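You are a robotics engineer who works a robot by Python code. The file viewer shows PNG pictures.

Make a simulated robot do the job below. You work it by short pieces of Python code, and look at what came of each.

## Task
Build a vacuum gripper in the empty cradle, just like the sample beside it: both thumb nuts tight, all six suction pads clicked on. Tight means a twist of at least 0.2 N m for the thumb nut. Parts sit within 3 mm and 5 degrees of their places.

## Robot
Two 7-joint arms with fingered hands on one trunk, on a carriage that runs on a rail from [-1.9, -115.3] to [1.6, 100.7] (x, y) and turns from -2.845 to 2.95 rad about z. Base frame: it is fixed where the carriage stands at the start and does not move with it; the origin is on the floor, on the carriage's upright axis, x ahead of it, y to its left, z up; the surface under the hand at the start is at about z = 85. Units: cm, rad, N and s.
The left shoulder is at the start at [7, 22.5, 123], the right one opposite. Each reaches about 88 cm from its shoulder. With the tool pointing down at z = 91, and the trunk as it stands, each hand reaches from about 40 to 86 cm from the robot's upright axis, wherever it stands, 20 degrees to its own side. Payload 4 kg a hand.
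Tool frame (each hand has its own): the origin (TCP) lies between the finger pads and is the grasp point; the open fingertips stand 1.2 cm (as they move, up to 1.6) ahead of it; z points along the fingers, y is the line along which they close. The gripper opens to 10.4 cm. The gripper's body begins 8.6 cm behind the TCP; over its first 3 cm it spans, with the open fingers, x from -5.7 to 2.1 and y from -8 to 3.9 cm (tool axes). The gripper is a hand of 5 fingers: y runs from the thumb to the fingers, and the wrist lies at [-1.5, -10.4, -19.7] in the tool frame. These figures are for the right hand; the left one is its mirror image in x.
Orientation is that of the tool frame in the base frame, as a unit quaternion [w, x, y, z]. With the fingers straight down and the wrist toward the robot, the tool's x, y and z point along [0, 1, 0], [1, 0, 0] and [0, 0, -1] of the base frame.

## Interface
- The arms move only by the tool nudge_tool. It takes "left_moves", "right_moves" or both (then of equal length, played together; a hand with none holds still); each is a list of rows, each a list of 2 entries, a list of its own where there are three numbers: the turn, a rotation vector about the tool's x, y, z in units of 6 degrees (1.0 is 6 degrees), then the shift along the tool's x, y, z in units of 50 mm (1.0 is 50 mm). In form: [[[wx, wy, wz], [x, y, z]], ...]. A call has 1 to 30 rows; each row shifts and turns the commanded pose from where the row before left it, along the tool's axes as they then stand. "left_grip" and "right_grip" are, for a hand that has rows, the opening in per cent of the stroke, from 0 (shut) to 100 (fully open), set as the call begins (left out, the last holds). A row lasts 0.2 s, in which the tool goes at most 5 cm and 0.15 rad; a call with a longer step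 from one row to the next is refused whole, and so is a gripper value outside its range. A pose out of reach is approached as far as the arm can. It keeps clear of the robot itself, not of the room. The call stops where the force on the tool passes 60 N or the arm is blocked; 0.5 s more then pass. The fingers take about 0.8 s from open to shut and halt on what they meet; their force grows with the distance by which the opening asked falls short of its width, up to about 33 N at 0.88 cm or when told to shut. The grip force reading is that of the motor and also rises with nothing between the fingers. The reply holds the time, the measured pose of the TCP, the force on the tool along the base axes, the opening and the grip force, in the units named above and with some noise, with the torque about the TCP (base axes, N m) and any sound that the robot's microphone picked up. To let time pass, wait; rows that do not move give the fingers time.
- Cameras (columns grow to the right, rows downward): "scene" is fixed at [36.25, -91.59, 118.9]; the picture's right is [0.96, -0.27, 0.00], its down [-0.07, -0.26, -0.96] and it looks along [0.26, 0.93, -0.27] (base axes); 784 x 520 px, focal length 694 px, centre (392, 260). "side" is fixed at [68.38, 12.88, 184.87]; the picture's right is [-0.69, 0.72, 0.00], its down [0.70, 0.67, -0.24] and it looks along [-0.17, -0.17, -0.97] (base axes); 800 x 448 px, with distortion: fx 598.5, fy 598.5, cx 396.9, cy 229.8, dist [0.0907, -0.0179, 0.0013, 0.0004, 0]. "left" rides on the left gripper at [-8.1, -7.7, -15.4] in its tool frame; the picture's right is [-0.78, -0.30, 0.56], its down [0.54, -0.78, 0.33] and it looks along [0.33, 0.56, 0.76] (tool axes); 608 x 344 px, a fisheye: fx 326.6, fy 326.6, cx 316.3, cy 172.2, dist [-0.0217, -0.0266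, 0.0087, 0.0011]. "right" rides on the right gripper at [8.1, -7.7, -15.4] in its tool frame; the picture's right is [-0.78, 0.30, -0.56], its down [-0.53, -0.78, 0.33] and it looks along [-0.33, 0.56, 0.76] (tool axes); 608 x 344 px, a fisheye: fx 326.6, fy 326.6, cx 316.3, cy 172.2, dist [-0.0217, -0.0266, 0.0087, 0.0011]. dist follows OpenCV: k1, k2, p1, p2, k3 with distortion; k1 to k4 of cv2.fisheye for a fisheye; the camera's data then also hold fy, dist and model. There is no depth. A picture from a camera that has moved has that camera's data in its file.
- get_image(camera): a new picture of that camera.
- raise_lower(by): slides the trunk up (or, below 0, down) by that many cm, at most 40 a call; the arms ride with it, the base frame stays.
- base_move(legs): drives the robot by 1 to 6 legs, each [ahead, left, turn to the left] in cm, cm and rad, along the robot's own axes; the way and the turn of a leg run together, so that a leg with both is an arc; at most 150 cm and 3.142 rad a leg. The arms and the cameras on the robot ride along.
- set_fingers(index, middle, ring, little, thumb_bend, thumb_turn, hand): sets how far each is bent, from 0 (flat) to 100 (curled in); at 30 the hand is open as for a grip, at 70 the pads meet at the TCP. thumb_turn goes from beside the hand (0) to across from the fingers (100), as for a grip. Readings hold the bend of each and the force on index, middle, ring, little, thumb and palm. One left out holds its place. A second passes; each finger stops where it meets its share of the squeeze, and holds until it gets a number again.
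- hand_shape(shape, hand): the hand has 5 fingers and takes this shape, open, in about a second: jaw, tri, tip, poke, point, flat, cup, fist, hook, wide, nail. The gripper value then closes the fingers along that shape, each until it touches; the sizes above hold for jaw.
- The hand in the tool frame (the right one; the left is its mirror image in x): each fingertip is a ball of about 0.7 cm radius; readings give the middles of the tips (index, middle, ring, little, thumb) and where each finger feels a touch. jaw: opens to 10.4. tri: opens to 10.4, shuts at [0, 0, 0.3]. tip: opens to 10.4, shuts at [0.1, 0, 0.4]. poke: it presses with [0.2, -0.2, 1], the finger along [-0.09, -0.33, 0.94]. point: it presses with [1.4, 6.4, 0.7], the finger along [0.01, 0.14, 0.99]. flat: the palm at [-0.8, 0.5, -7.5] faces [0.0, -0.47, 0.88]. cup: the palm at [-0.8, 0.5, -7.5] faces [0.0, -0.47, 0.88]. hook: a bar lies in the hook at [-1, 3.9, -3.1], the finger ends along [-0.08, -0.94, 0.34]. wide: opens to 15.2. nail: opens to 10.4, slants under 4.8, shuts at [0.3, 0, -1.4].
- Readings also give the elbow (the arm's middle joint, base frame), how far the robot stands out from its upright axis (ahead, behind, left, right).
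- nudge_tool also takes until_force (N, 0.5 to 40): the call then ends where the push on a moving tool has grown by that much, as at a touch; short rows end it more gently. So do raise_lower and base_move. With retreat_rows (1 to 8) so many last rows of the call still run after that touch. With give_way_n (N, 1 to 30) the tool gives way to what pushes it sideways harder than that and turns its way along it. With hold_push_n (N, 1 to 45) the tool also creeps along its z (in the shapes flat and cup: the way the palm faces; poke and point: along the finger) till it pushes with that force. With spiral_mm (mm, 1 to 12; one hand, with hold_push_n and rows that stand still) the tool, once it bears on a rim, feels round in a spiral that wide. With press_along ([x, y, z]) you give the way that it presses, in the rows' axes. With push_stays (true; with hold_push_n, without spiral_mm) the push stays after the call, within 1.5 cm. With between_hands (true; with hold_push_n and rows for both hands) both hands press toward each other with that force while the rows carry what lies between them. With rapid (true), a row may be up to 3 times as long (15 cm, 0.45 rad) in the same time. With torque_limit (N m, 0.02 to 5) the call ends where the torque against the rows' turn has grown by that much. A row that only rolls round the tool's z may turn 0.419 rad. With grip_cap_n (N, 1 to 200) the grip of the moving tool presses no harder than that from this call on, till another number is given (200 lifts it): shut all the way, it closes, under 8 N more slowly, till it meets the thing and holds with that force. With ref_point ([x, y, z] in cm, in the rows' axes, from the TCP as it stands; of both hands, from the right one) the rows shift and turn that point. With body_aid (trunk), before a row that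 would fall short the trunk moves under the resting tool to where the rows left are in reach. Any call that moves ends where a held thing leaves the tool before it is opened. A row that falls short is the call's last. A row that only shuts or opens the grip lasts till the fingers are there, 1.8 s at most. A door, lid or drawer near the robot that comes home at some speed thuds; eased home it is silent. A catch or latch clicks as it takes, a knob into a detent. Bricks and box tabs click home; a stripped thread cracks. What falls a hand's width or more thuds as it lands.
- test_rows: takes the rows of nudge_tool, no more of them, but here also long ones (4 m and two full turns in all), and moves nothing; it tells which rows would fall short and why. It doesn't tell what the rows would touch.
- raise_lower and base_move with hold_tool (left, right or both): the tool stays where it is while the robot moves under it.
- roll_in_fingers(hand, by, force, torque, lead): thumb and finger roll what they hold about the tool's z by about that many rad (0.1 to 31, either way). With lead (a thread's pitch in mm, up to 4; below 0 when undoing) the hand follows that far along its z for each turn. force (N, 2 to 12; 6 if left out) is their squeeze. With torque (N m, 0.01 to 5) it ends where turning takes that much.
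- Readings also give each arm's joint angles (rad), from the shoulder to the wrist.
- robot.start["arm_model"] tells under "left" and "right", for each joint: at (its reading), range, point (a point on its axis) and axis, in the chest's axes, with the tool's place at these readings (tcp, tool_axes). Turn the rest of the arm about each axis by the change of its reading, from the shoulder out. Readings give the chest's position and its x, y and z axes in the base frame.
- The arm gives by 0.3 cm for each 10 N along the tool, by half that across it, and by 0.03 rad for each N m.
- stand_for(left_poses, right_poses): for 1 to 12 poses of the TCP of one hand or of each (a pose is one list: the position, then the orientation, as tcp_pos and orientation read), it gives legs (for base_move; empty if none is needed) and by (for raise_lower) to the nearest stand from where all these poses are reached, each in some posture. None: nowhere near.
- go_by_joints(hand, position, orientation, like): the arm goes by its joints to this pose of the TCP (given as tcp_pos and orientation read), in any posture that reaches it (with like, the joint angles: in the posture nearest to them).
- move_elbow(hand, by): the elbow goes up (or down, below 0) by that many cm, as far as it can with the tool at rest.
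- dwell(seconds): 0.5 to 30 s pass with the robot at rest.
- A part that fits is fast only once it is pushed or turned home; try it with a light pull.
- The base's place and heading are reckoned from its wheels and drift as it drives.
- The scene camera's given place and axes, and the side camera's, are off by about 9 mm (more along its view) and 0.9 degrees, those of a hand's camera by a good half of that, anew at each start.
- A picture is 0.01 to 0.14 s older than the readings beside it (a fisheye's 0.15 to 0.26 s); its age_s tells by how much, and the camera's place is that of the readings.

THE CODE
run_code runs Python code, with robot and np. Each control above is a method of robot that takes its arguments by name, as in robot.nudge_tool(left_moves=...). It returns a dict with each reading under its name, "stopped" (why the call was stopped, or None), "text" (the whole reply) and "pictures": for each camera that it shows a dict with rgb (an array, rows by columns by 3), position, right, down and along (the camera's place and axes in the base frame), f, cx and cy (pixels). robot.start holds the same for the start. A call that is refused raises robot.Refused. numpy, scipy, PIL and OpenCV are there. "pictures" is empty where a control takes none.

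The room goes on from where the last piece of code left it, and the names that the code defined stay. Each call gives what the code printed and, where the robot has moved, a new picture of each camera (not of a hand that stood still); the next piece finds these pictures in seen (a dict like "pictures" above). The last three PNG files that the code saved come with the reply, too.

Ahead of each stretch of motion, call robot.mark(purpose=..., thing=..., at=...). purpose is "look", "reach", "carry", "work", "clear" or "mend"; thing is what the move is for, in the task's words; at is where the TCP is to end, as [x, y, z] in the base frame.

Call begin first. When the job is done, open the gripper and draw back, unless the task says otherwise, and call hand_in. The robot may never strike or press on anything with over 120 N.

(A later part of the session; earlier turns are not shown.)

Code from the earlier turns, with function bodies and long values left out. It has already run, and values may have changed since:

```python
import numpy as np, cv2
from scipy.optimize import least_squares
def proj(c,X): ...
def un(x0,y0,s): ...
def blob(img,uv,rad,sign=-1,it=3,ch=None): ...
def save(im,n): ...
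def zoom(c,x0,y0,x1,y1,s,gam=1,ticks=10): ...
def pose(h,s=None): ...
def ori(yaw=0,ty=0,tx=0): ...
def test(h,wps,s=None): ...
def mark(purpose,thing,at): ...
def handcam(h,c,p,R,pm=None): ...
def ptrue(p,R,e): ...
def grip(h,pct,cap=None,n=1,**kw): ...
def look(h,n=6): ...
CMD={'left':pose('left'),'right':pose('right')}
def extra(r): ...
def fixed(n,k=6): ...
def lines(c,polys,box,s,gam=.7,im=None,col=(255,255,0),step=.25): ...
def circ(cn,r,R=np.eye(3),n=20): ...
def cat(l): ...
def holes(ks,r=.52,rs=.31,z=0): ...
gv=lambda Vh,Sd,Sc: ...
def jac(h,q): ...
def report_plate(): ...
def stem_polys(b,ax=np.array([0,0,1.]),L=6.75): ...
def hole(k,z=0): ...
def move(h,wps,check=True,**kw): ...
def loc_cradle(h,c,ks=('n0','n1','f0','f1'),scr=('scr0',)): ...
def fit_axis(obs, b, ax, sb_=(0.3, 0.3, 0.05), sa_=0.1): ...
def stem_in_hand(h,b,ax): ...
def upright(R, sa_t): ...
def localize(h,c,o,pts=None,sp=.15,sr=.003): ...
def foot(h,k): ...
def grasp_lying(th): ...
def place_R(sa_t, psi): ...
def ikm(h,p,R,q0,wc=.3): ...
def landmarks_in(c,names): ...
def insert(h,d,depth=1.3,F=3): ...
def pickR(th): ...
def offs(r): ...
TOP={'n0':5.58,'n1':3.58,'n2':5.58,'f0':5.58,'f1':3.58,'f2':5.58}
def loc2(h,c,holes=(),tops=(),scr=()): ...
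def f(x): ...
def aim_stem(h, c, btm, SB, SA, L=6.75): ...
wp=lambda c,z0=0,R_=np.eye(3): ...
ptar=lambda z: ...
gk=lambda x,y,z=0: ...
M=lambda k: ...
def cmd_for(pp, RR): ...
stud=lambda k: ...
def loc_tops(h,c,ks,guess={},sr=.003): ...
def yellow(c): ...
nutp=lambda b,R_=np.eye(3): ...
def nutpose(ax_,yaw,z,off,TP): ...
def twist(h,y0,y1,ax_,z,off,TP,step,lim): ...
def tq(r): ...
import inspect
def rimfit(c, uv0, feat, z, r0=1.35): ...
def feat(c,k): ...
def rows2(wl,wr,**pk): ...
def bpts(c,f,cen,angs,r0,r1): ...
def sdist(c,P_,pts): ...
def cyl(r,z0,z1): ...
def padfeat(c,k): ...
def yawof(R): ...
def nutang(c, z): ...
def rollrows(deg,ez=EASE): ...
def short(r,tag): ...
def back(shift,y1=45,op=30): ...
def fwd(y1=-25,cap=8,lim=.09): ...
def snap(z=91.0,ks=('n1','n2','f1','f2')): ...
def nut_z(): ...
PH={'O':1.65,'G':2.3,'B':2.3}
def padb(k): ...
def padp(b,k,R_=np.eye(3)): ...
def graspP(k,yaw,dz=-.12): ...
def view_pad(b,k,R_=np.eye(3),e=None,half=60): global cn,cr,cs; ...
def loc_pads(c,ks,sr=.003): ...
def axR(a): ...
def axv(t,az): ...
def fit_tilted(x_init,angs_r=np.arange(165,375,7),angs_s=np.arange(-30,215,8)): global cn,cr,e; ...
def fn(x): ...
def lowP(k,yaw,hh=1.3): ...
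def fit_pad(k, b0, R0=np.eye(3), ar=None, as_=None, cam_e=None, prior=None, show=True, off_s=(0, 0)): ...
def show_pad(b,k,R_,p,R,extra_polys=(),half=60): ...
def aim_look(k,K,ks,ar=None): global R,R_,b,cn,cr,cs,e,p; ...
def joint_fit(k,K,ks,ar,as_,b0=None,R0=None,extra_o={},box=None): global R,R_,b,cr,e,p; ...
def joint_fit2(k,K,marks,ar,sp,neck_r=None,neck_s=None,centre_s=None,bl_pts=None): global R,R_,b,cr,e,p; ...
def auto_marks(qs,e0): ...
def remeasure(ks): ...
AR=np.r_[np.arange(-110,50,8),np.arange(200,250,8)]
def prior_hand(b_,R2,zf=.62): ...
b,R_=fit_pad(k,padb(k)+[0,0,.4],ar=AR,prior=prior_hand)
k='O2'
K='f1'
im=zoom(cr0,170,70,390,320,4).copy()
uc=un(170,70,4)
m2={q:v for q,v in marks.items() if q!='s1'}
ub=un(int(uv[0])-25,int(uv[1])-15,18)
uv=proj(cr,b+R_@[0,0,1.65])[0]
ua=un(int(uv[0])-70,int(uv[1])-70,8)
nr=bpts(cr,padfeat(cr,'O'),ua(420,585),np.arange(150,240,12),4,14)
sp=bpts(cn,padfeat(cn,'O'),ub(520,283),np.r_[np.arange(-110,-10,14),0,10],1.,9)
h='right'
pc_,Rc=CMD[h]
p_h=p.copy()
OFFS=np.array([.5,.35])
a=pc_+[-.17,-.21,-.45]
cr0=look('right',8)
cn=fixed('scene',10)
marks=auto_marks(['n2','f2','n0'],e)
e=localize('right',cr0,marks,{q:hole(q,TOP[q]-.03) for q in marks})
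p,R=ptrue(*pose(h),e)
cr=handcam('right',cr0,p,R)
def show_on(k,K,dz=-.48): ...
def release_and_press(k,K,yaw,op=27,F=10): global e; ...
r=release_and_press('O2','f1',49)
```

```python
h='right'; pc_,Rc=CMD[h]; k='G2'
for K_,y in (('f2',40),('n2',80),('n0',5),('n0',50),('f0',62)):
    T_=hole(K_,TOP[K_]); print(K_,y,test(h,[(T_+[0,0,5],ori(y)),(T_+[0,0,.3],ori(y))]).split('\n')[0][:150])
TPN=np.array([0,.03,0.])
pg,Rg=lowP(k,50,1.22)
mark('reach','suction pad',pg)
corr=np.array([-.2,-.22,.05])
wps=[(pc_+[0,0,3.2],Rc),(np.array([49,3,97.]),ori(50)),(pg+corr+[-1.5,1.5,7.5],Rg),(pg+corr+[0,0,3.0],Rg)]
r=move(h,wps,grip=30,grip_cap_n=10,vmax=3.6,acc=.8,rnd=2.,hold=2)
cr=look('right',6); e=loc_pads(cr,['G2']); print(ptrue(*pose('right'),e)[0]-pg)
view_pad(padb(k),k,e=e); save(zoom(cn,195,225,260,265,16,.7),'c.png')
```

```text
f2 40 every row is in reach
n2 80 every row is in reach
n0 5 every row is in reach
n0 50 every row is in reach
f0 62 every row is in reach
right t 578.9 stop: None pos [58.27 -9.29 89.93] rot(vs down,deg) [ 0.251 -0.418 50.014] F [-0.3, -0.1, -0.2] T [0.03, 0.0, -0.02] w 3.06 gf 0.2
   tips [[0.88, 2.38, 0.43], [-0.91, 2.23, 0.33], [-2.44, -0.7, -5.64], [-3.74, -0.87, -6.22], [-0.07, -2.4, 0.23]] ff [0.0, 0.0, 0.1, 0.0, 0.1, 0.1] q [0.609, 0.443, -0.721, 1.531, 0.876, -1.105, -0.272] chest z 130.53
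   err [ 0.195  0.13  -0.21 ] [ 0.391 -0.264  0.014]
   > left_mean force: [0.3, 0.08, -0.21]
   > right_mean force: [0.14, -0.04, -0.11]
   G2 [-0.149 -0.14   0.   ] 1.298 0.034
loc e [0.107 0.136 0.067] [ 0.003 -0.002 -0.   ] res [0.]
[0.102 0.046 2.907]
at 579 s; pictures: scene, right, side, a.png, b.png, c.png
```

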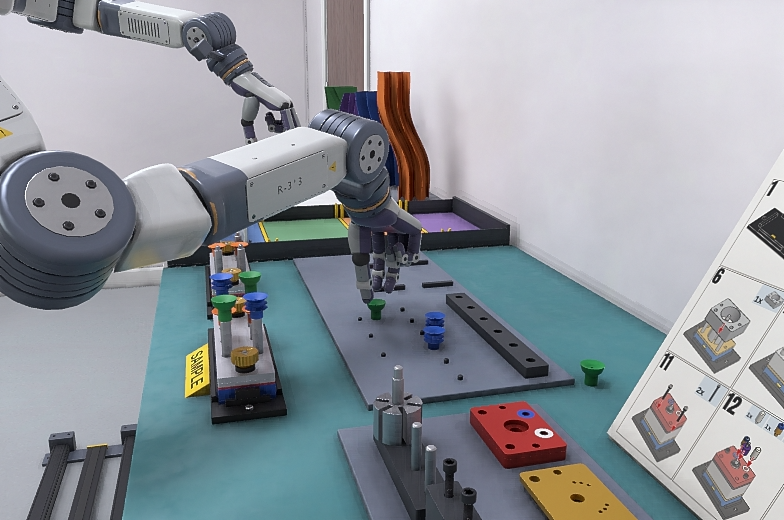

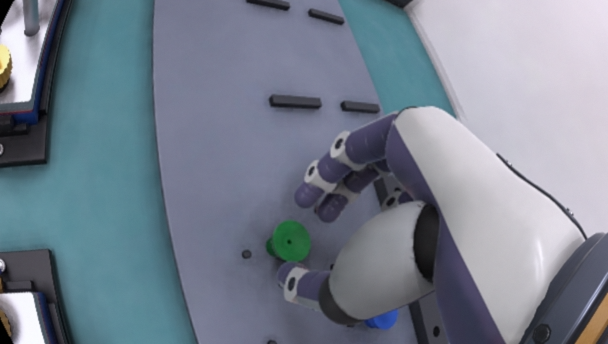

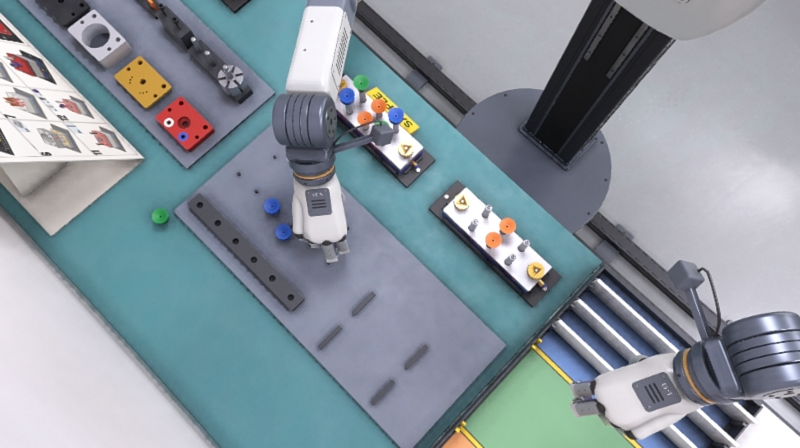

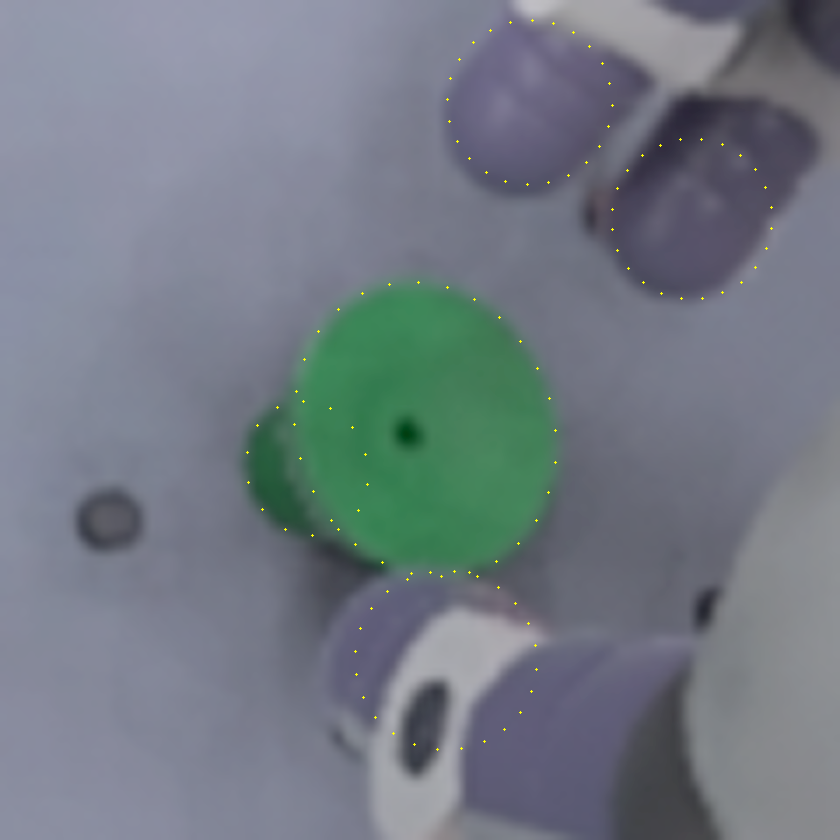

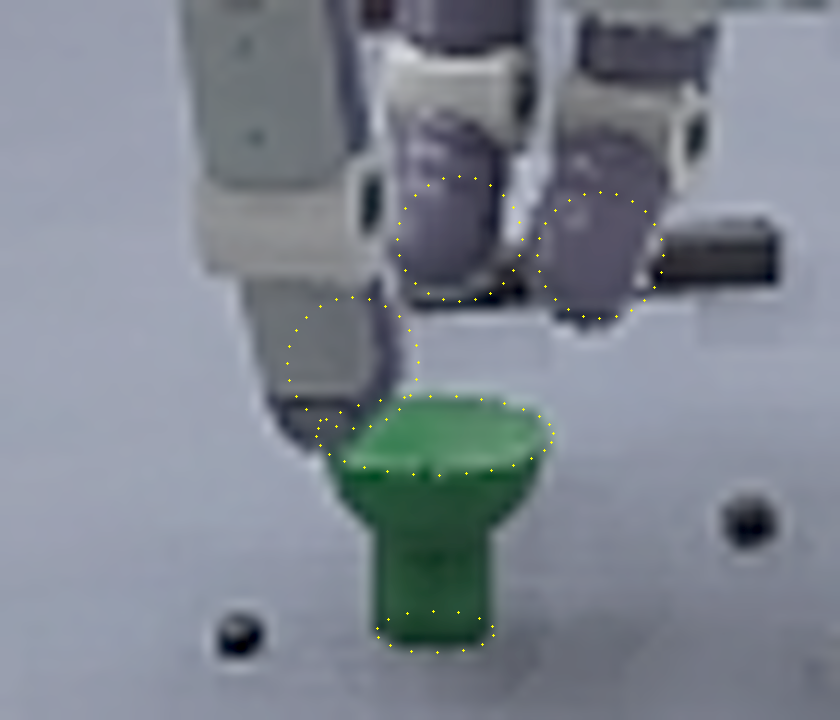

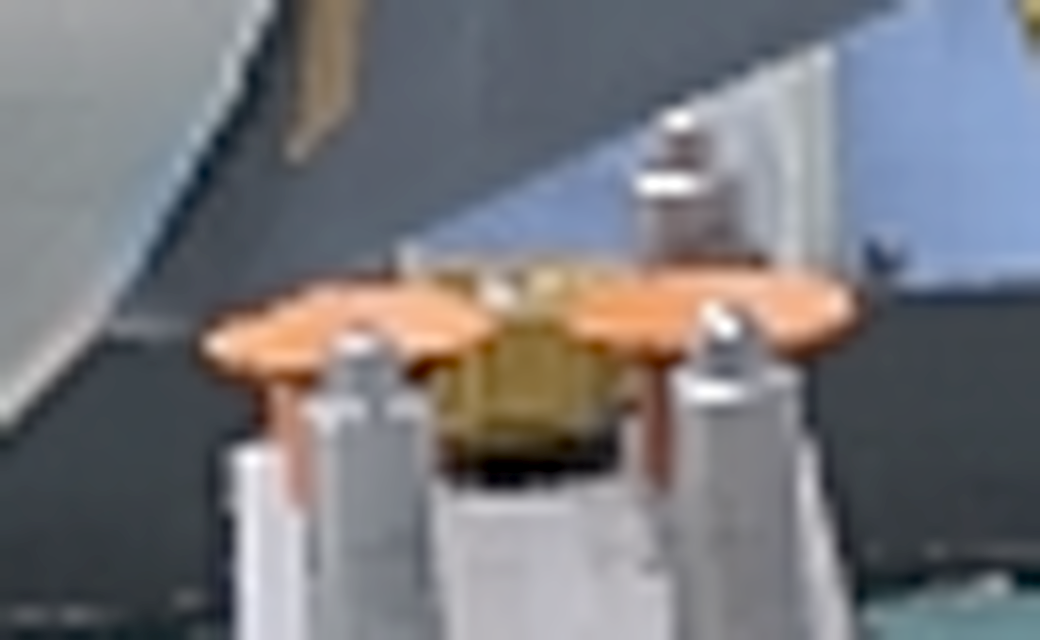

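```python
h='right'; pc_,Rc=CMD[h]; d=-np.array([.05,.04,2.88]); k='G2'
r=move(h,[(pc_+d,Rc)],vmax=.7,acc=.3,until_force=2)
r=grip(h,8,cap=3,n=1); print(r.get('right_touch')); extra(r)
cr=look('right',6); cn=fixed('scene',8); p,R=pose(h); e=np.r_[.08,.12,.05,0,0,0]; p,R=ptrue(p,R,e); cr=handcam(h,cr,p,R); print(p-pg)
def prior_hand(b_,R2): 
    q=R.T@(b_-p); return np.array([(q[2]-1.2)/.2,(q[0]-.03)/.08])
b,R_=fit_pad(k,padb(k),ar=AR,prior=prior_hand)
print('in hand',R.T@(b-p),R.T@R_[:,2]); show_pad(b,k,R_,p,R)
```

```text
right t 580.8 stop: None pos [58.35 -9.24 87.18] rot(vs down,deg) [ 0.251 -0.418 50.014] F [-0.8, 0.2, 0.3] T [0.04, 0.0, -0.01] w 3.06 gf 0.1
   tips [[0.88, 2.38, 0.43], [-0.91, 2.23, 0.33], [-2.44, -0.7, -5.64], [-3.74, -0.87, -6.22], [-0.07, -2.4, 0.23]] ff [0.0, 0.0, 0.0, 0.0, 0.0, 0.0] q [0.581, 0.431, -0.731, 1.473, 0.873, -1.044, -0.314] chest z 130.53
   err [ 0.325  0.22  -0.08 ] [ 0.391 -0.264  0.014]
right t 582.2 stop: None pos [58.36 -9.26 87.19] rot(vs down,deg) [ 0.251 -0.418 50.014] F [0.6, 0.3, 0.2] T [0.04, 0.01, 0.02] w 1.06 gf 3.2
   tips [[0.85, 1.03, 0.48], [-0.91, 1.14, 0.38], [-2.49, -0.64, -5.89], [-3.55, -0.82, -6.53], [-0.02, -1.47, 0.22]] ff [1.2, 1.2, 0.0, 0.0, 2.2, 0.0] q [0.581, 0.431, -0.731, 1.473, 0.873, -1.044, -0.314] chest z 130.53
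[[0.67, 0.67, 0.01], [-0.57, 0.68, 0.05], None, None, [0.05, -0.87, -0.09]]
   > left_mean force: [-0.11, -0.06, -0.01]
   > right_mean force: [0.01, 0.18, -0.05]
[0.165 0.06  0.15 ]
pad foot [58.366 -9.199 86.053] lean deg [0.265 1.519] sd [0.075 0.018 0.091] [0.921 1.187] bias 0.19 mad 0.09
in hand [ 0.018 -0.102  1.186] [ 0.014  0.031 -0.999]
at 582 s; pictures: scene, right, side, a.png, b.png
```

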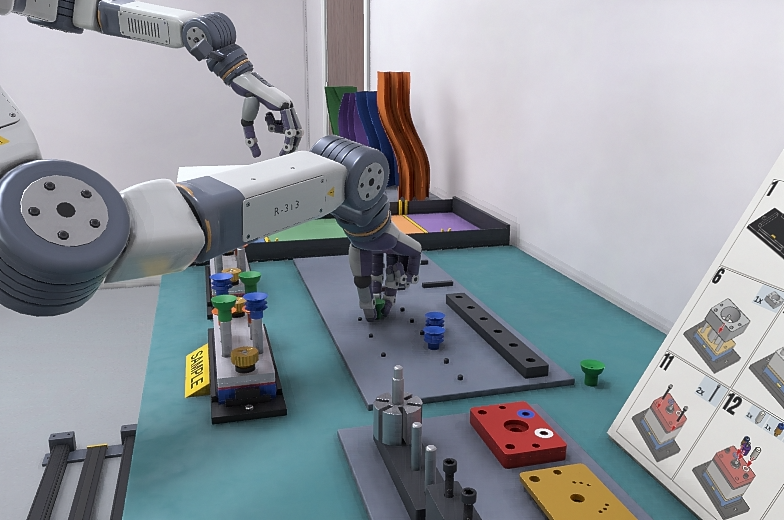

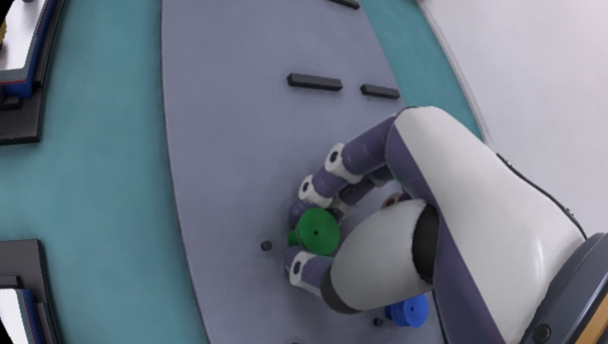

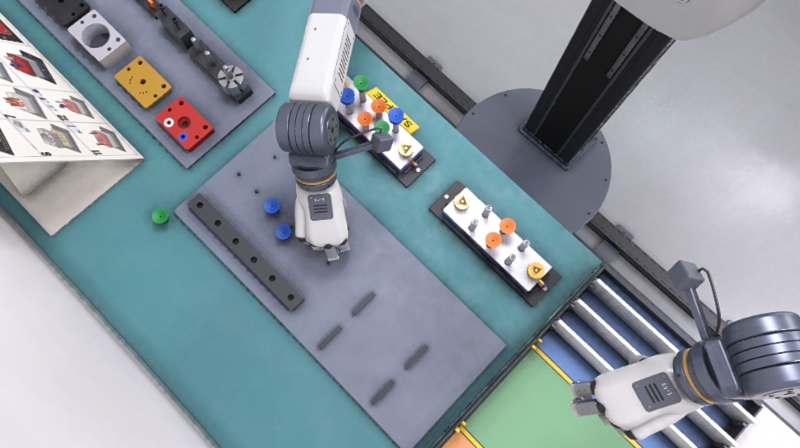

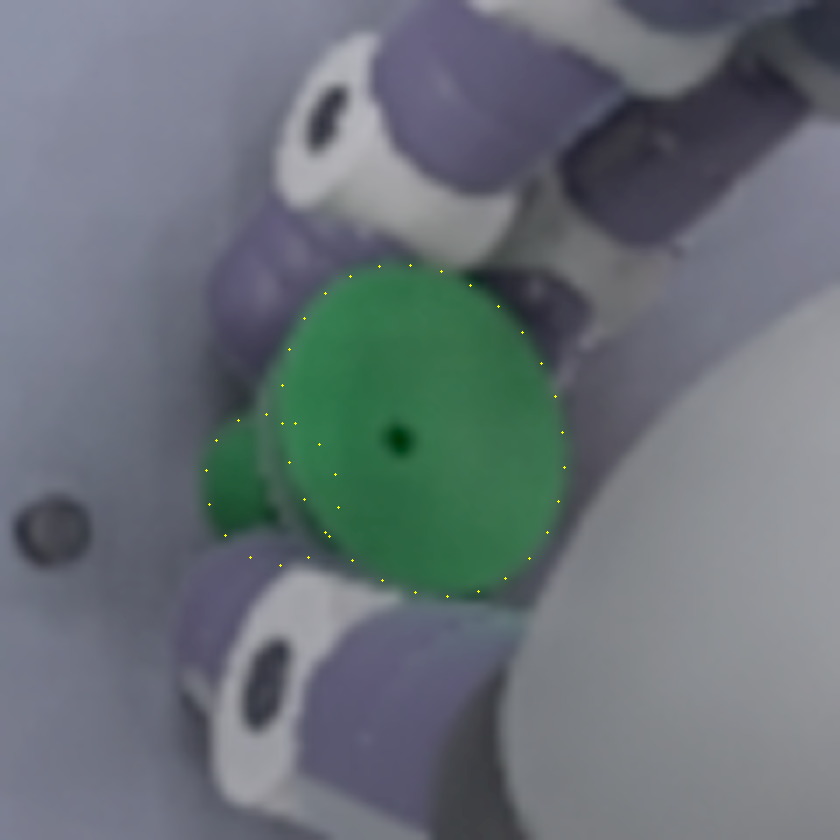

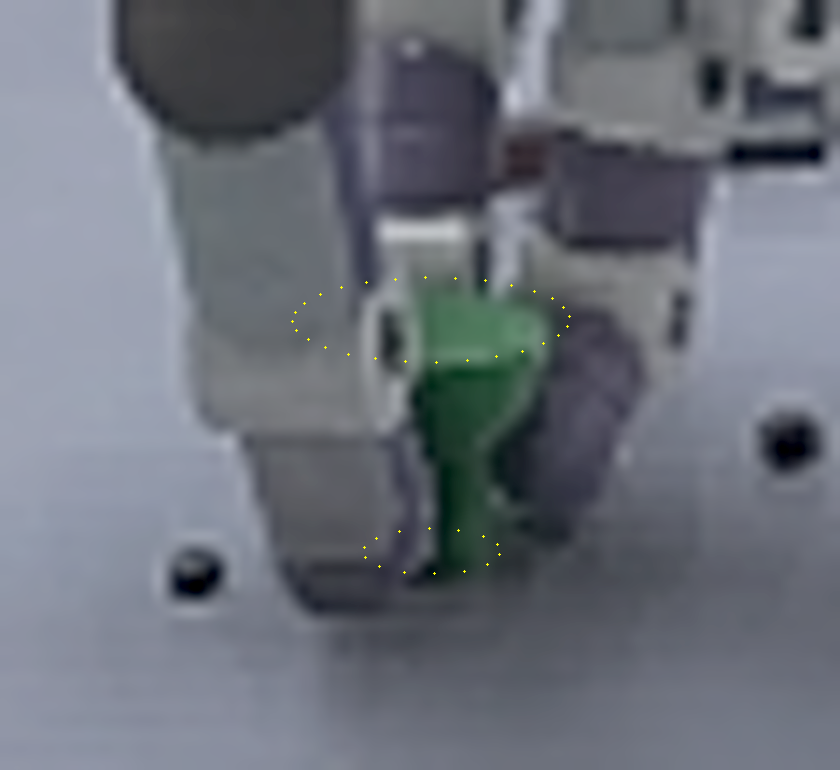

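```python
h='right'; pc_,Rc=CMD[h]; k='G2'; K='f2'; T_=hole(K,TOP[K])
hp=np.array([.03,-.1,1.05]); ha=np.array([0,.03,-1.]); ha/=np.linalg.norm(ha)
Rp=upright(ori(40),ha); pp=T_+[0,0,.85]-Rp@hp+[-.19,-.36,.05]
mark('carry','suction pad',pp-[0,0,1.4])
wps=[(pc_+[0,0,5.5],Rc),(np.array([51,6,98.]),ori(44)),(pp+[1.5,-.5,2.8],Rp),(pp,Rp)]
r=move(h,wps,vmax=3.4,wmax=.12,acc=.7,rnd=2.2,hold=2); print(r.get('right_touch'))
cr0=look('right',10); cn=fixed('scene',12)
marks=auto_marks(['n2','f2','n0'],np.r_[.1,.2,0,0,0,0]); print(marks)
d=joint_fit2(k,K,marks,AR,None)
im=zoom(cr0,190,130,410,344,4).copy()
for q,uv in marks.items(): cv2.circle(im,tuple(int(v) for v in (uv-[190,130]+.5)*4),2,(255,0,0),-1)
save(im,'c.png')
```

```text
right t 585.9 stop: None pos [42.36 13.9  95.24] rot(vs down,deg) [ 0.993 -1.82  40.453] F [0.0, 1.3, -0.4] T [0.0, 0.0, -0.04] w 1.06 gf 3.1
   tips [[0.85, 1.03, 0.48], [-0.91, 1.14, 0.38], [-2.43, -0.57, -6.06], [-3.59, -0.72, -6.64], [0.03, -1.45, 0.22]] ff [1.0, 1.1, 0.0, 0.1, 2.1, 0.0] q [0.515, 0.035, -1.056, 1.862, 0.192, -1.445, 0.483] chest z 130.53
   err [ 0.148  0.144 -0.013] [ 0.413 -0.031  0.462]
   > left_mean force: [-0.34, -0.07, -0.44]
   > right_mean force: [0.1, 0.23, -0.87]
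[[0.56, 0.74, -0.01], [-0.59, 0.58, 0.11], None, None, [-0.11, -0.88, 0.1]]
Traceback (most recent call last):
  File "code195", line 8, in <module>
    marks=auto_marks(['n2','f2','n0'],np.r_[.1,.2,0,0,0,0]); print(marks)
  File "code182", line 16, in auto_marks
    sc=np.sort(np.array(ring_),0)[1]-g0; sub=sc[y0:y0+2*w+1,x0:x0+2*w+1]; j,i=np.unravel_index(sub.argmax(),sub.shape)
                                                                                               ~~~~~~~~~~^^
ValueError: attempt to get argmax of an empty sequence
at 586 s; pictures: scene, right, side
```

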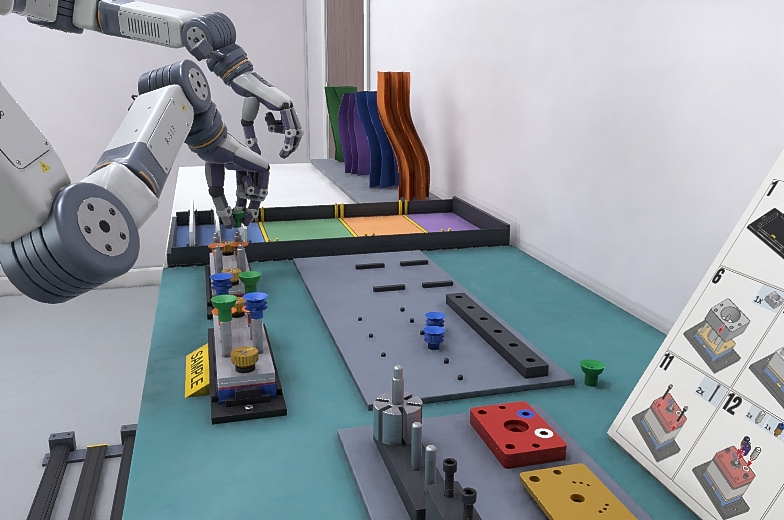

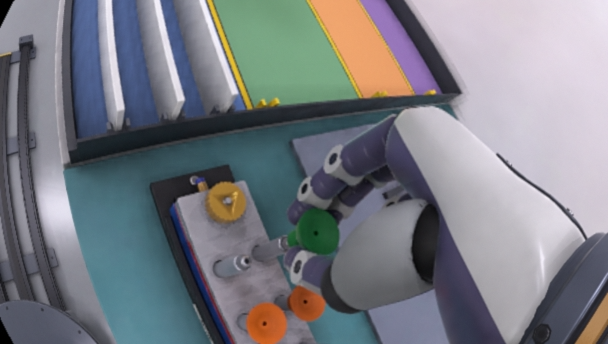

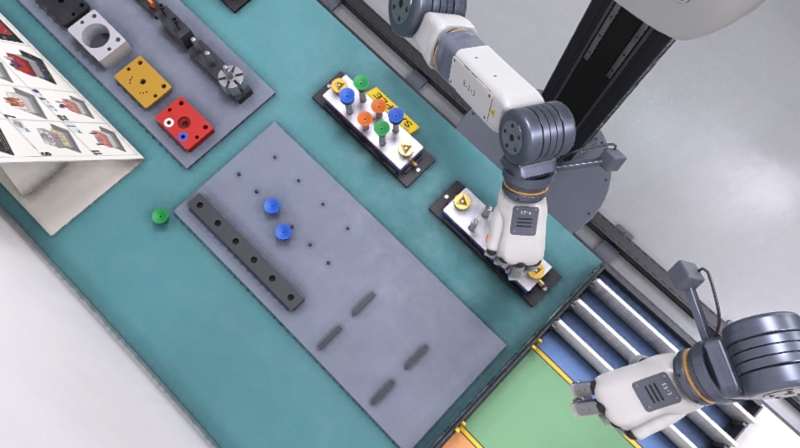

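```python
SEAT={'n1':('O',hole('n1',92.29-87.72)+[-.04,.03,0]),'f1':('O',hole('f1',92.29-87.72))}
def get_marks(stems=(),seated=(),e0=np.r_[.1,.2,0,0,0,0]):
    o={q:(hole(q,TOP[q]-.03),uv) for q,uv in auto_marks(list(stems),e0).items()}
    c=handcam('right',cr0,*ptrue(*pose('right'),e0))
    for q in seated:
        col,X=SEAT[q]; X2,r_,sd=rimfit(c,proj(c,X)[0],padfeat(c,col),X[2]); print('   rim',q,round(r_,3),round(sd,3)); o['p'+q]=(X,proj(c,X2)[0])
    return o
def joint3(k,K,marks,ar,sp=None,neck_r=None,neck_s=None,hand_prior=None,bl_pts=None,hw=(14,31)):
    global cr,e,p,R,b,R_,ua,ub
    T0=pose('right'); H=PH[k[0]]; rimP=cyl(1.305,-.06,0); neckP=cyl(.65,-H,-H+.6)
    Xs=np.array([v[0] for v in marks.values()]); uvs=np.array([v[1] for v in marks.values()])
    p,R=T0; b=p+R@hp; R_=axR(R@ha); top=b+R_@[0,0,H]; a0=R_[:,2]; x=np.r_[top,a0[:2]/a0[2],.15,np.zeros(6)]
    for it in range(2):
        cr=handcam('right',cr0,*ptrue(*T0,x[6:]))
        bl=bpts(cr,padfeat(cr,k[0]),proj(cr,x[:3])[0],ar,*hw) if bl_pts is None else bl_pts
        def fn(x,parts=False):
            pt,Rt=ptrue(*T0,x[6:]); c=handcam('right',cr0,pt,Rt); R_=axR([x[3],x[4],1]); P_=x[:3]+rimP@R_.T; N_=x[:3]+neckP@R_.T; q=Rt.T@(x[:3]-R_@[0,0,H]-pt)
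            o_=[(sdist(c,P_,bl)-x[5])/.35,(sdist(cn,P_,sp-OFFS)-.5)/.35 if sp is not None else [],((proj(c,Xs)-uvs)/.5).ravel(),
                (sdist(c,N_,neck_r)-x[5])/.4 if neck_r is not None else [], (sdist(cn,N_,neck_s-OFFS)-.25)/.3 if neck_s is not None else [],
                (q-hp)/hand_prior if hand_prior is not None else [],
                [(x[5]-.1)/.2],x[3:5]/.2,(x[6:9]-[.08,.15,-.03])/.15,x[9:]/.003]
            return o_ if parts else np.concatenate(o_)
        s=least_squares(fn,x,loss='soft_l1'); x=s.x
    e=x[6:]; p,R=ptrue(*T0,e); cr=handcam('right',cr0,p,R); R_=axR([x[3],x[4],1]); b=x[:3]-R_@[0,0,H]
    sd=np.sqrt(np.diag(np.linalg.inv(s.jac.T@s.jac))); pr=fn(x,True); T_=hole(K,TOP[K])
    print('e',e[:3],np.degrees(e[3:]),'bias',round(x[5],2)); [print('   res',np.round(np.array(q),1)) for q in pr[:6] if len(q)]
    print('foot - nipple top',b-T_,'lean',np.degrees(np.arctan(x[3:5])),'sd',sd[:3],np.degrees(sd[3:5]),'in hand',R.T@(b-p),R.T@R_[:,2])
    ex=[circ(hole(q,TOP[q]),.28,n=10) for q in TOP]+[circ(hole(K,TOP[K]-.6),.5,n=14),circ(hole(K,1.03),.5,n=14)]
    ua=un(235,170,8); save(lines(cr,padp(b,k,R_)+ex,(235,170,365,290),8),'a.png')
    c2=dict(cn); c2['cx']=cn['cx']+OFFS[0]; c2['cy']=cn['cy']+OFFS[1]
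    uv=proj(cn,T_)[0]; x0,y0=int(uv[0])-25,int(uv[1])-32; ub=un(x0,y0,18); save(lines(c2,padp(b,k,R_)+ex,(x0,y0,x0+50,y0+45),18),'b.png'); return b-T_
marks=get_marks(['n2','s1'],['n1']); print(marks)
d=joint3(k,K,marks,AR,hand_prior=np.array([.1,.1,.2]))
```

```text
rim n1 1.311 0.019
{'n2': (array([39.131, 14.163, 93.27 ]), array([246.608, 260.654])), 's1': (array([40.815, 18.128, 90.59 ]), array([226.684, 200.613])), 'pn1': (array([39.005, 10.194, 92.29 ]), array([266.718, 323.525]))}
e [ 0.086  0.186 -0.05 ] [-0.007 -0.037 -0.074] bias 0.14
   res [ 1.3  0.1 -0.4 -0.3 -0.4  0.  -0.1  0.8  0.2  0.6  0.6 -0.2 -0.7 -0.5 -0.5 -0.3 -0.3  0.1  0.4  0.7  1.3  0.  -0.8 -0.8 -0.4  0.2  0.8]
   res [-1.2 -0.4  2.3  0.2 -0.   0.3]
   res [0.7 0.  0.2]
foot - nipple top [0.003 0.033 0.793] lean [-3.11  -2.241] sd [0.107 0.031 0.138] [1.246 1.576] in hand [ 0.1   -0.098  1.095] [ 0.01  -0.031 -0.999]
at 586 s; pictures: a.png, b.png
```

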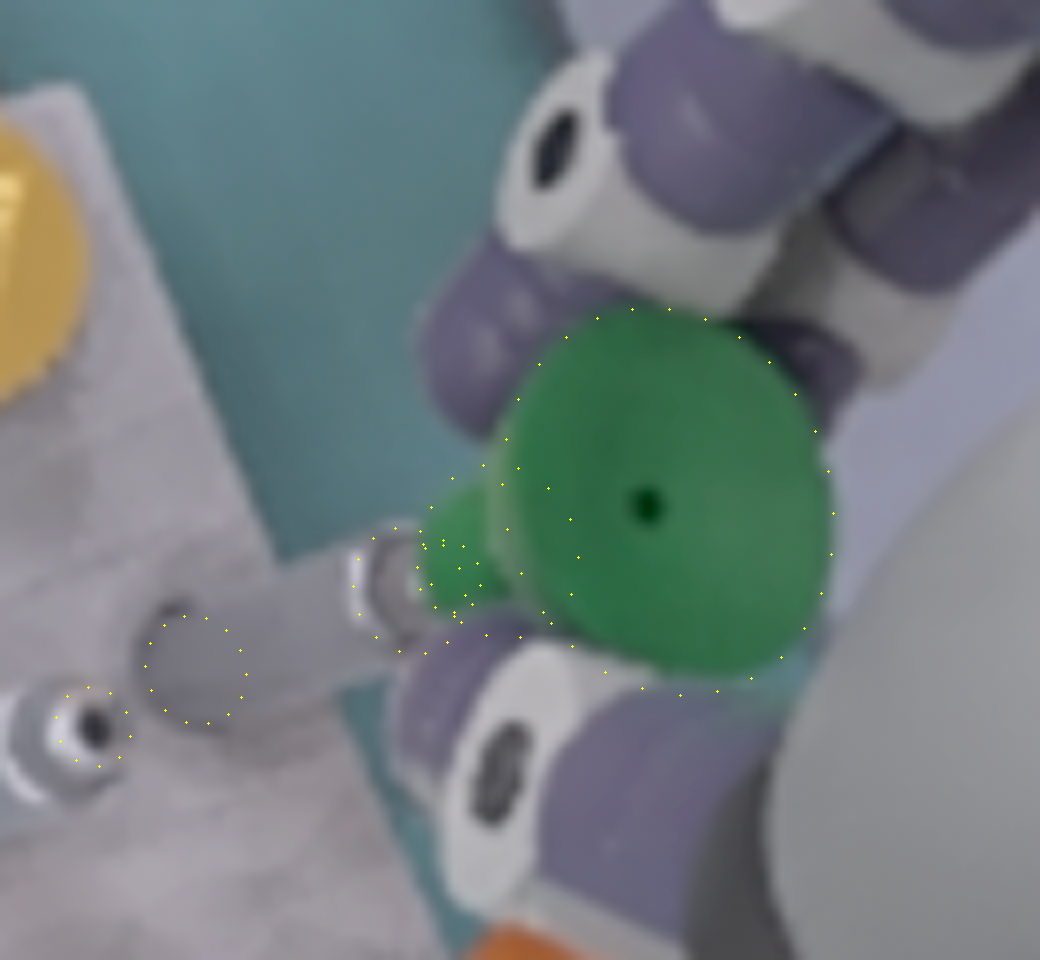

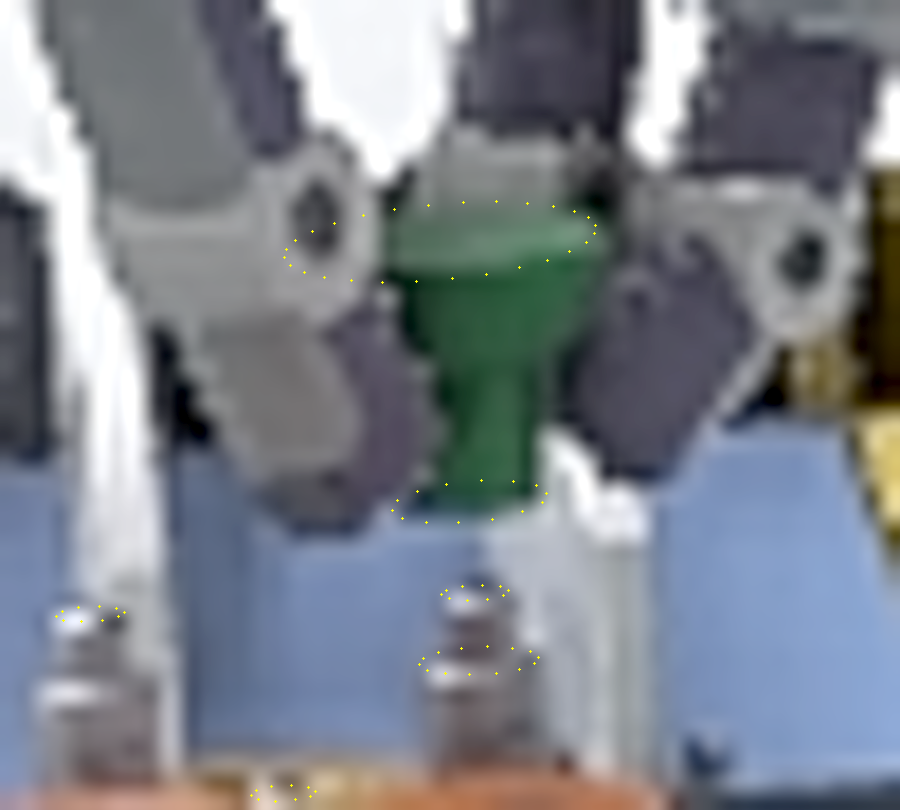

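```python
def lower_on(k,K,d,stems,seated,extra_=.06):
    global cr0,cn,cr,e,p,R
    h='right'; pc_,Rc=CMD[h]; p_h=p.copy()
    a=pc_-[d[0],d[1],max(.15,d[2]-.45)]
    r=move(h,[(a,Rc),(np.r_[a[:2],pc_[2]-d[2]-.48-extra_],Rc)],vmax=.25,acc=.14,rnd=.12,until_force=2.5,hold=1); print(r.get('right_touch'),r.get('heard'))
    cr0=look('right',8); cn=fixed('scene',10)
    m=get_marks(stems,seated,e); e=localize('right',cr0,{q:v[1] for q,v in m.items()},{q:v[0] for q,v in m.items()}); p,R=ptrue(*pose(h),e); cr=handcam('right',cr0,p,R); print('hand moved',p-p_h)
    show_on(k,K); return r
r=lower_on(k,K,np.array([-.02,.03,.81]),['n2','s1'],['n1'])
```

```text
right t 587.8 stop: None pos [42.36 13.86 93.9 ] rot(vs down,deg) [ 0.993 -1.82  40.453] F [-0.6, 0.6, 0.0] T [-0.02, 0.0, 0.01] w 0.92 gf 2.8
   tips [[0.88, 0.99, 0.45], [-0.91, 1.14, 0.38], [-2.43, -0.57, -6.06], [-3.59, -0.72, -6.64], [0.1, -1.24, 0.32]] ff [1.1, 0.7, 0.1, 0.0, 1.8, 0.1] q [0.497, 0.044, -1.063, 1.843, 0.182, -1.407, 0.482] chest z 130.53
   err [ 0.128  0.134 -0.003] [ 0.413 -0.031  0.462]
[[0.49, 0.52, 0.31], [-0.52, 0.55, 0.16], None, None, [0.04, -0.77, 0.04]] None
   rim n1 1.306 0.045
loc e [ 0.086  0.175 -0.032] [-0.046 -0.094 -0.222] res [0.7 0.8 0.1]
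hand moved [ 0.    -0.051 -1.322]
at 588 s; pictures: scene, right, side, a.png, b.png
```

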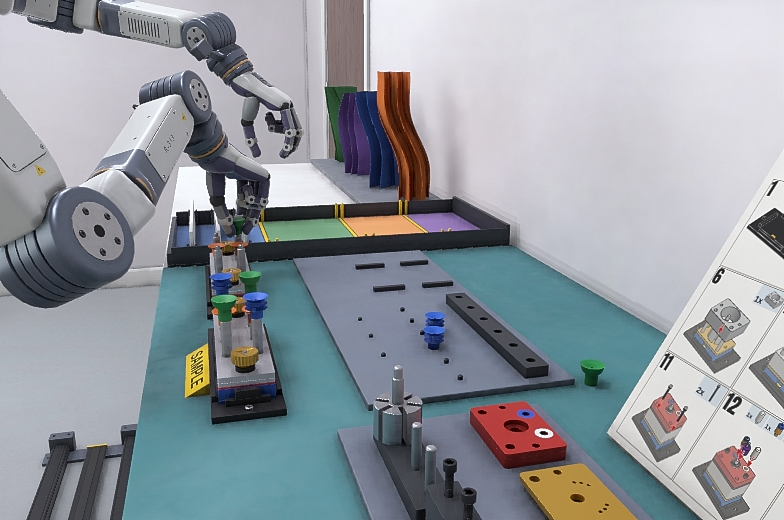

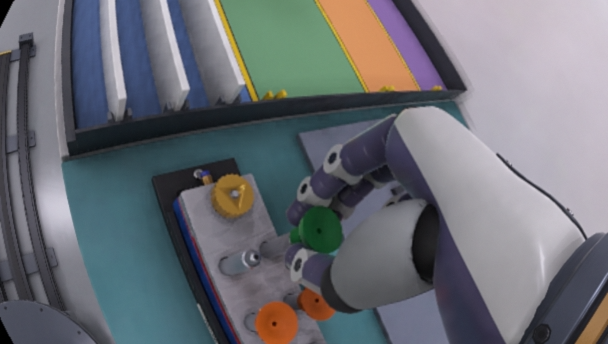

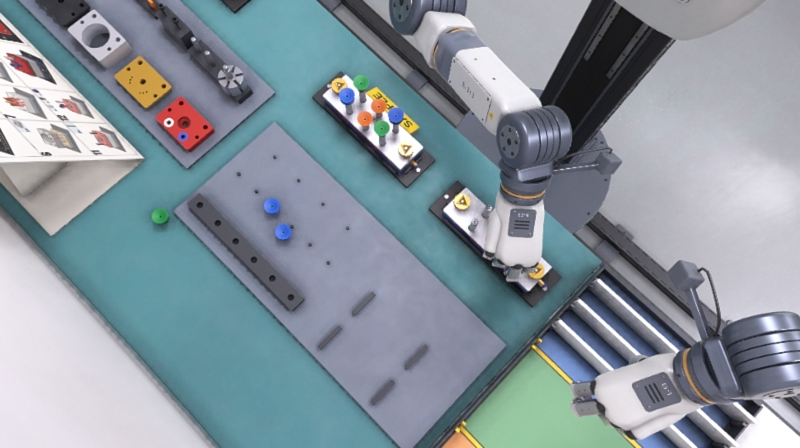

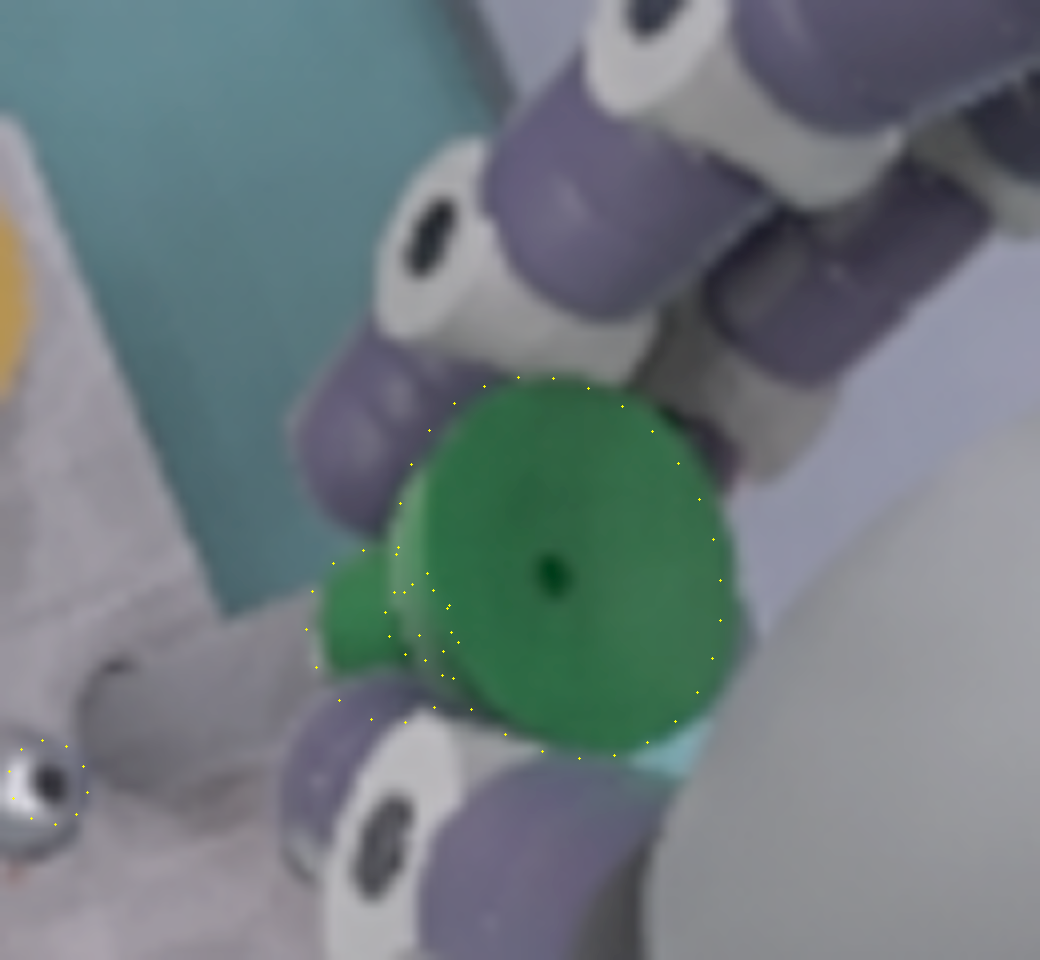

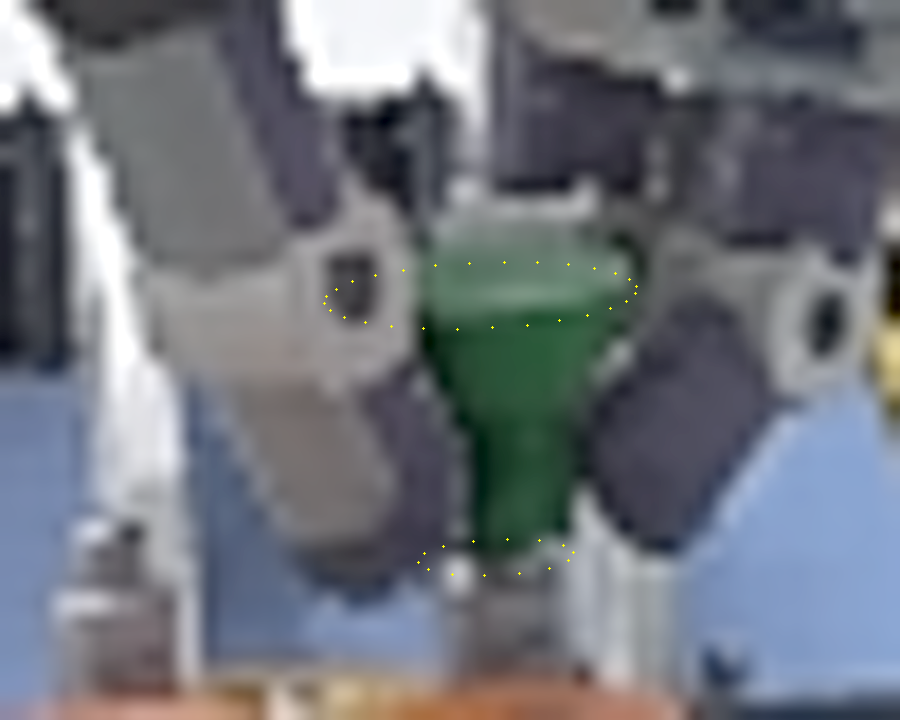

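```python
src=inspect.getsource(release_and_press).replace('1.25+.55','1.25+.65').replace('pq-[0,0,.35]','pq-[0,0,.4]').replace('pq-[0,0,1.6]','pq-[0,0,2.0]').replace('>.45','>.55')
exec(src)
r=release_and_press('G2','f2',40,op=28)
```

```text
cmd-true [-0.215 -0.309  0.034]
right t 590.8 stop: None pos [42.17 13.83 96.84] rot(vs down,deg) [ 0.414 -0.745 40.457] F [0.2, -0.9, 0.2] T [0.0, -0.02, 0.0] w 2.96 gf 0.1
   tips [[0.92, 2.09, 0.41], [-0.91, 2.17, 0.38], [-2.56, -0.71, -5.46], [-3.59, -0.83, -6.15], [0.06, -2.24, 0.29]] ff [0.0, 0.0, 0.0, 0.0, 0.0, 0.1] q [0.541, 0.009, -1.04, 1.878, 0.215, -1.517, 0.478] chest z 130.53
   err [ 0.116  0.095 -0.194] [ 0.63  -0.547  0.458]
pad vs place [-0.014 -0.103  0.   ] 1.30330959084969 0.07395258211862409
right t 594.9 stop: stopped in row 13 (right hand): the force on the tool changed by as much as was asked; the commanded pose now lies on the row's line, as far along as the tool got pos [42.28 13.87 96.06] rot(vs down,deg) [ 0.331 -0.662 40.457] F [0.0, -0.3, 0.7] T [-0.01, 0.02, -0.01] w 0.0 gf 7.9
   tips [[0.75, 0.18, 0.38], [-0.88, 0.25, 0.3], [-2.5, -0.34, -6.62], [-3.69, -0.61, -7.07], [0.09, -0.52, 0.23]] ff [0.0, 0.0, 0.0, 0.0, 0.0, 0.1] q [0.531, 0.014, -1.044, 1.866, 0.208, -1.497, 0.476] chest z 130.51
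   err [0.226 0.135 1.026] [ 0.526 -0.498  0.458]
   > heard: snap
   > stopped in row 13 (right hand): the force on the tool changed by as much as was asked; the commanded pose now lies on the row's line, as far along as the tool got
snap
at 596 s; pictures: scene, right, side, b.png, a.png, c.png
```

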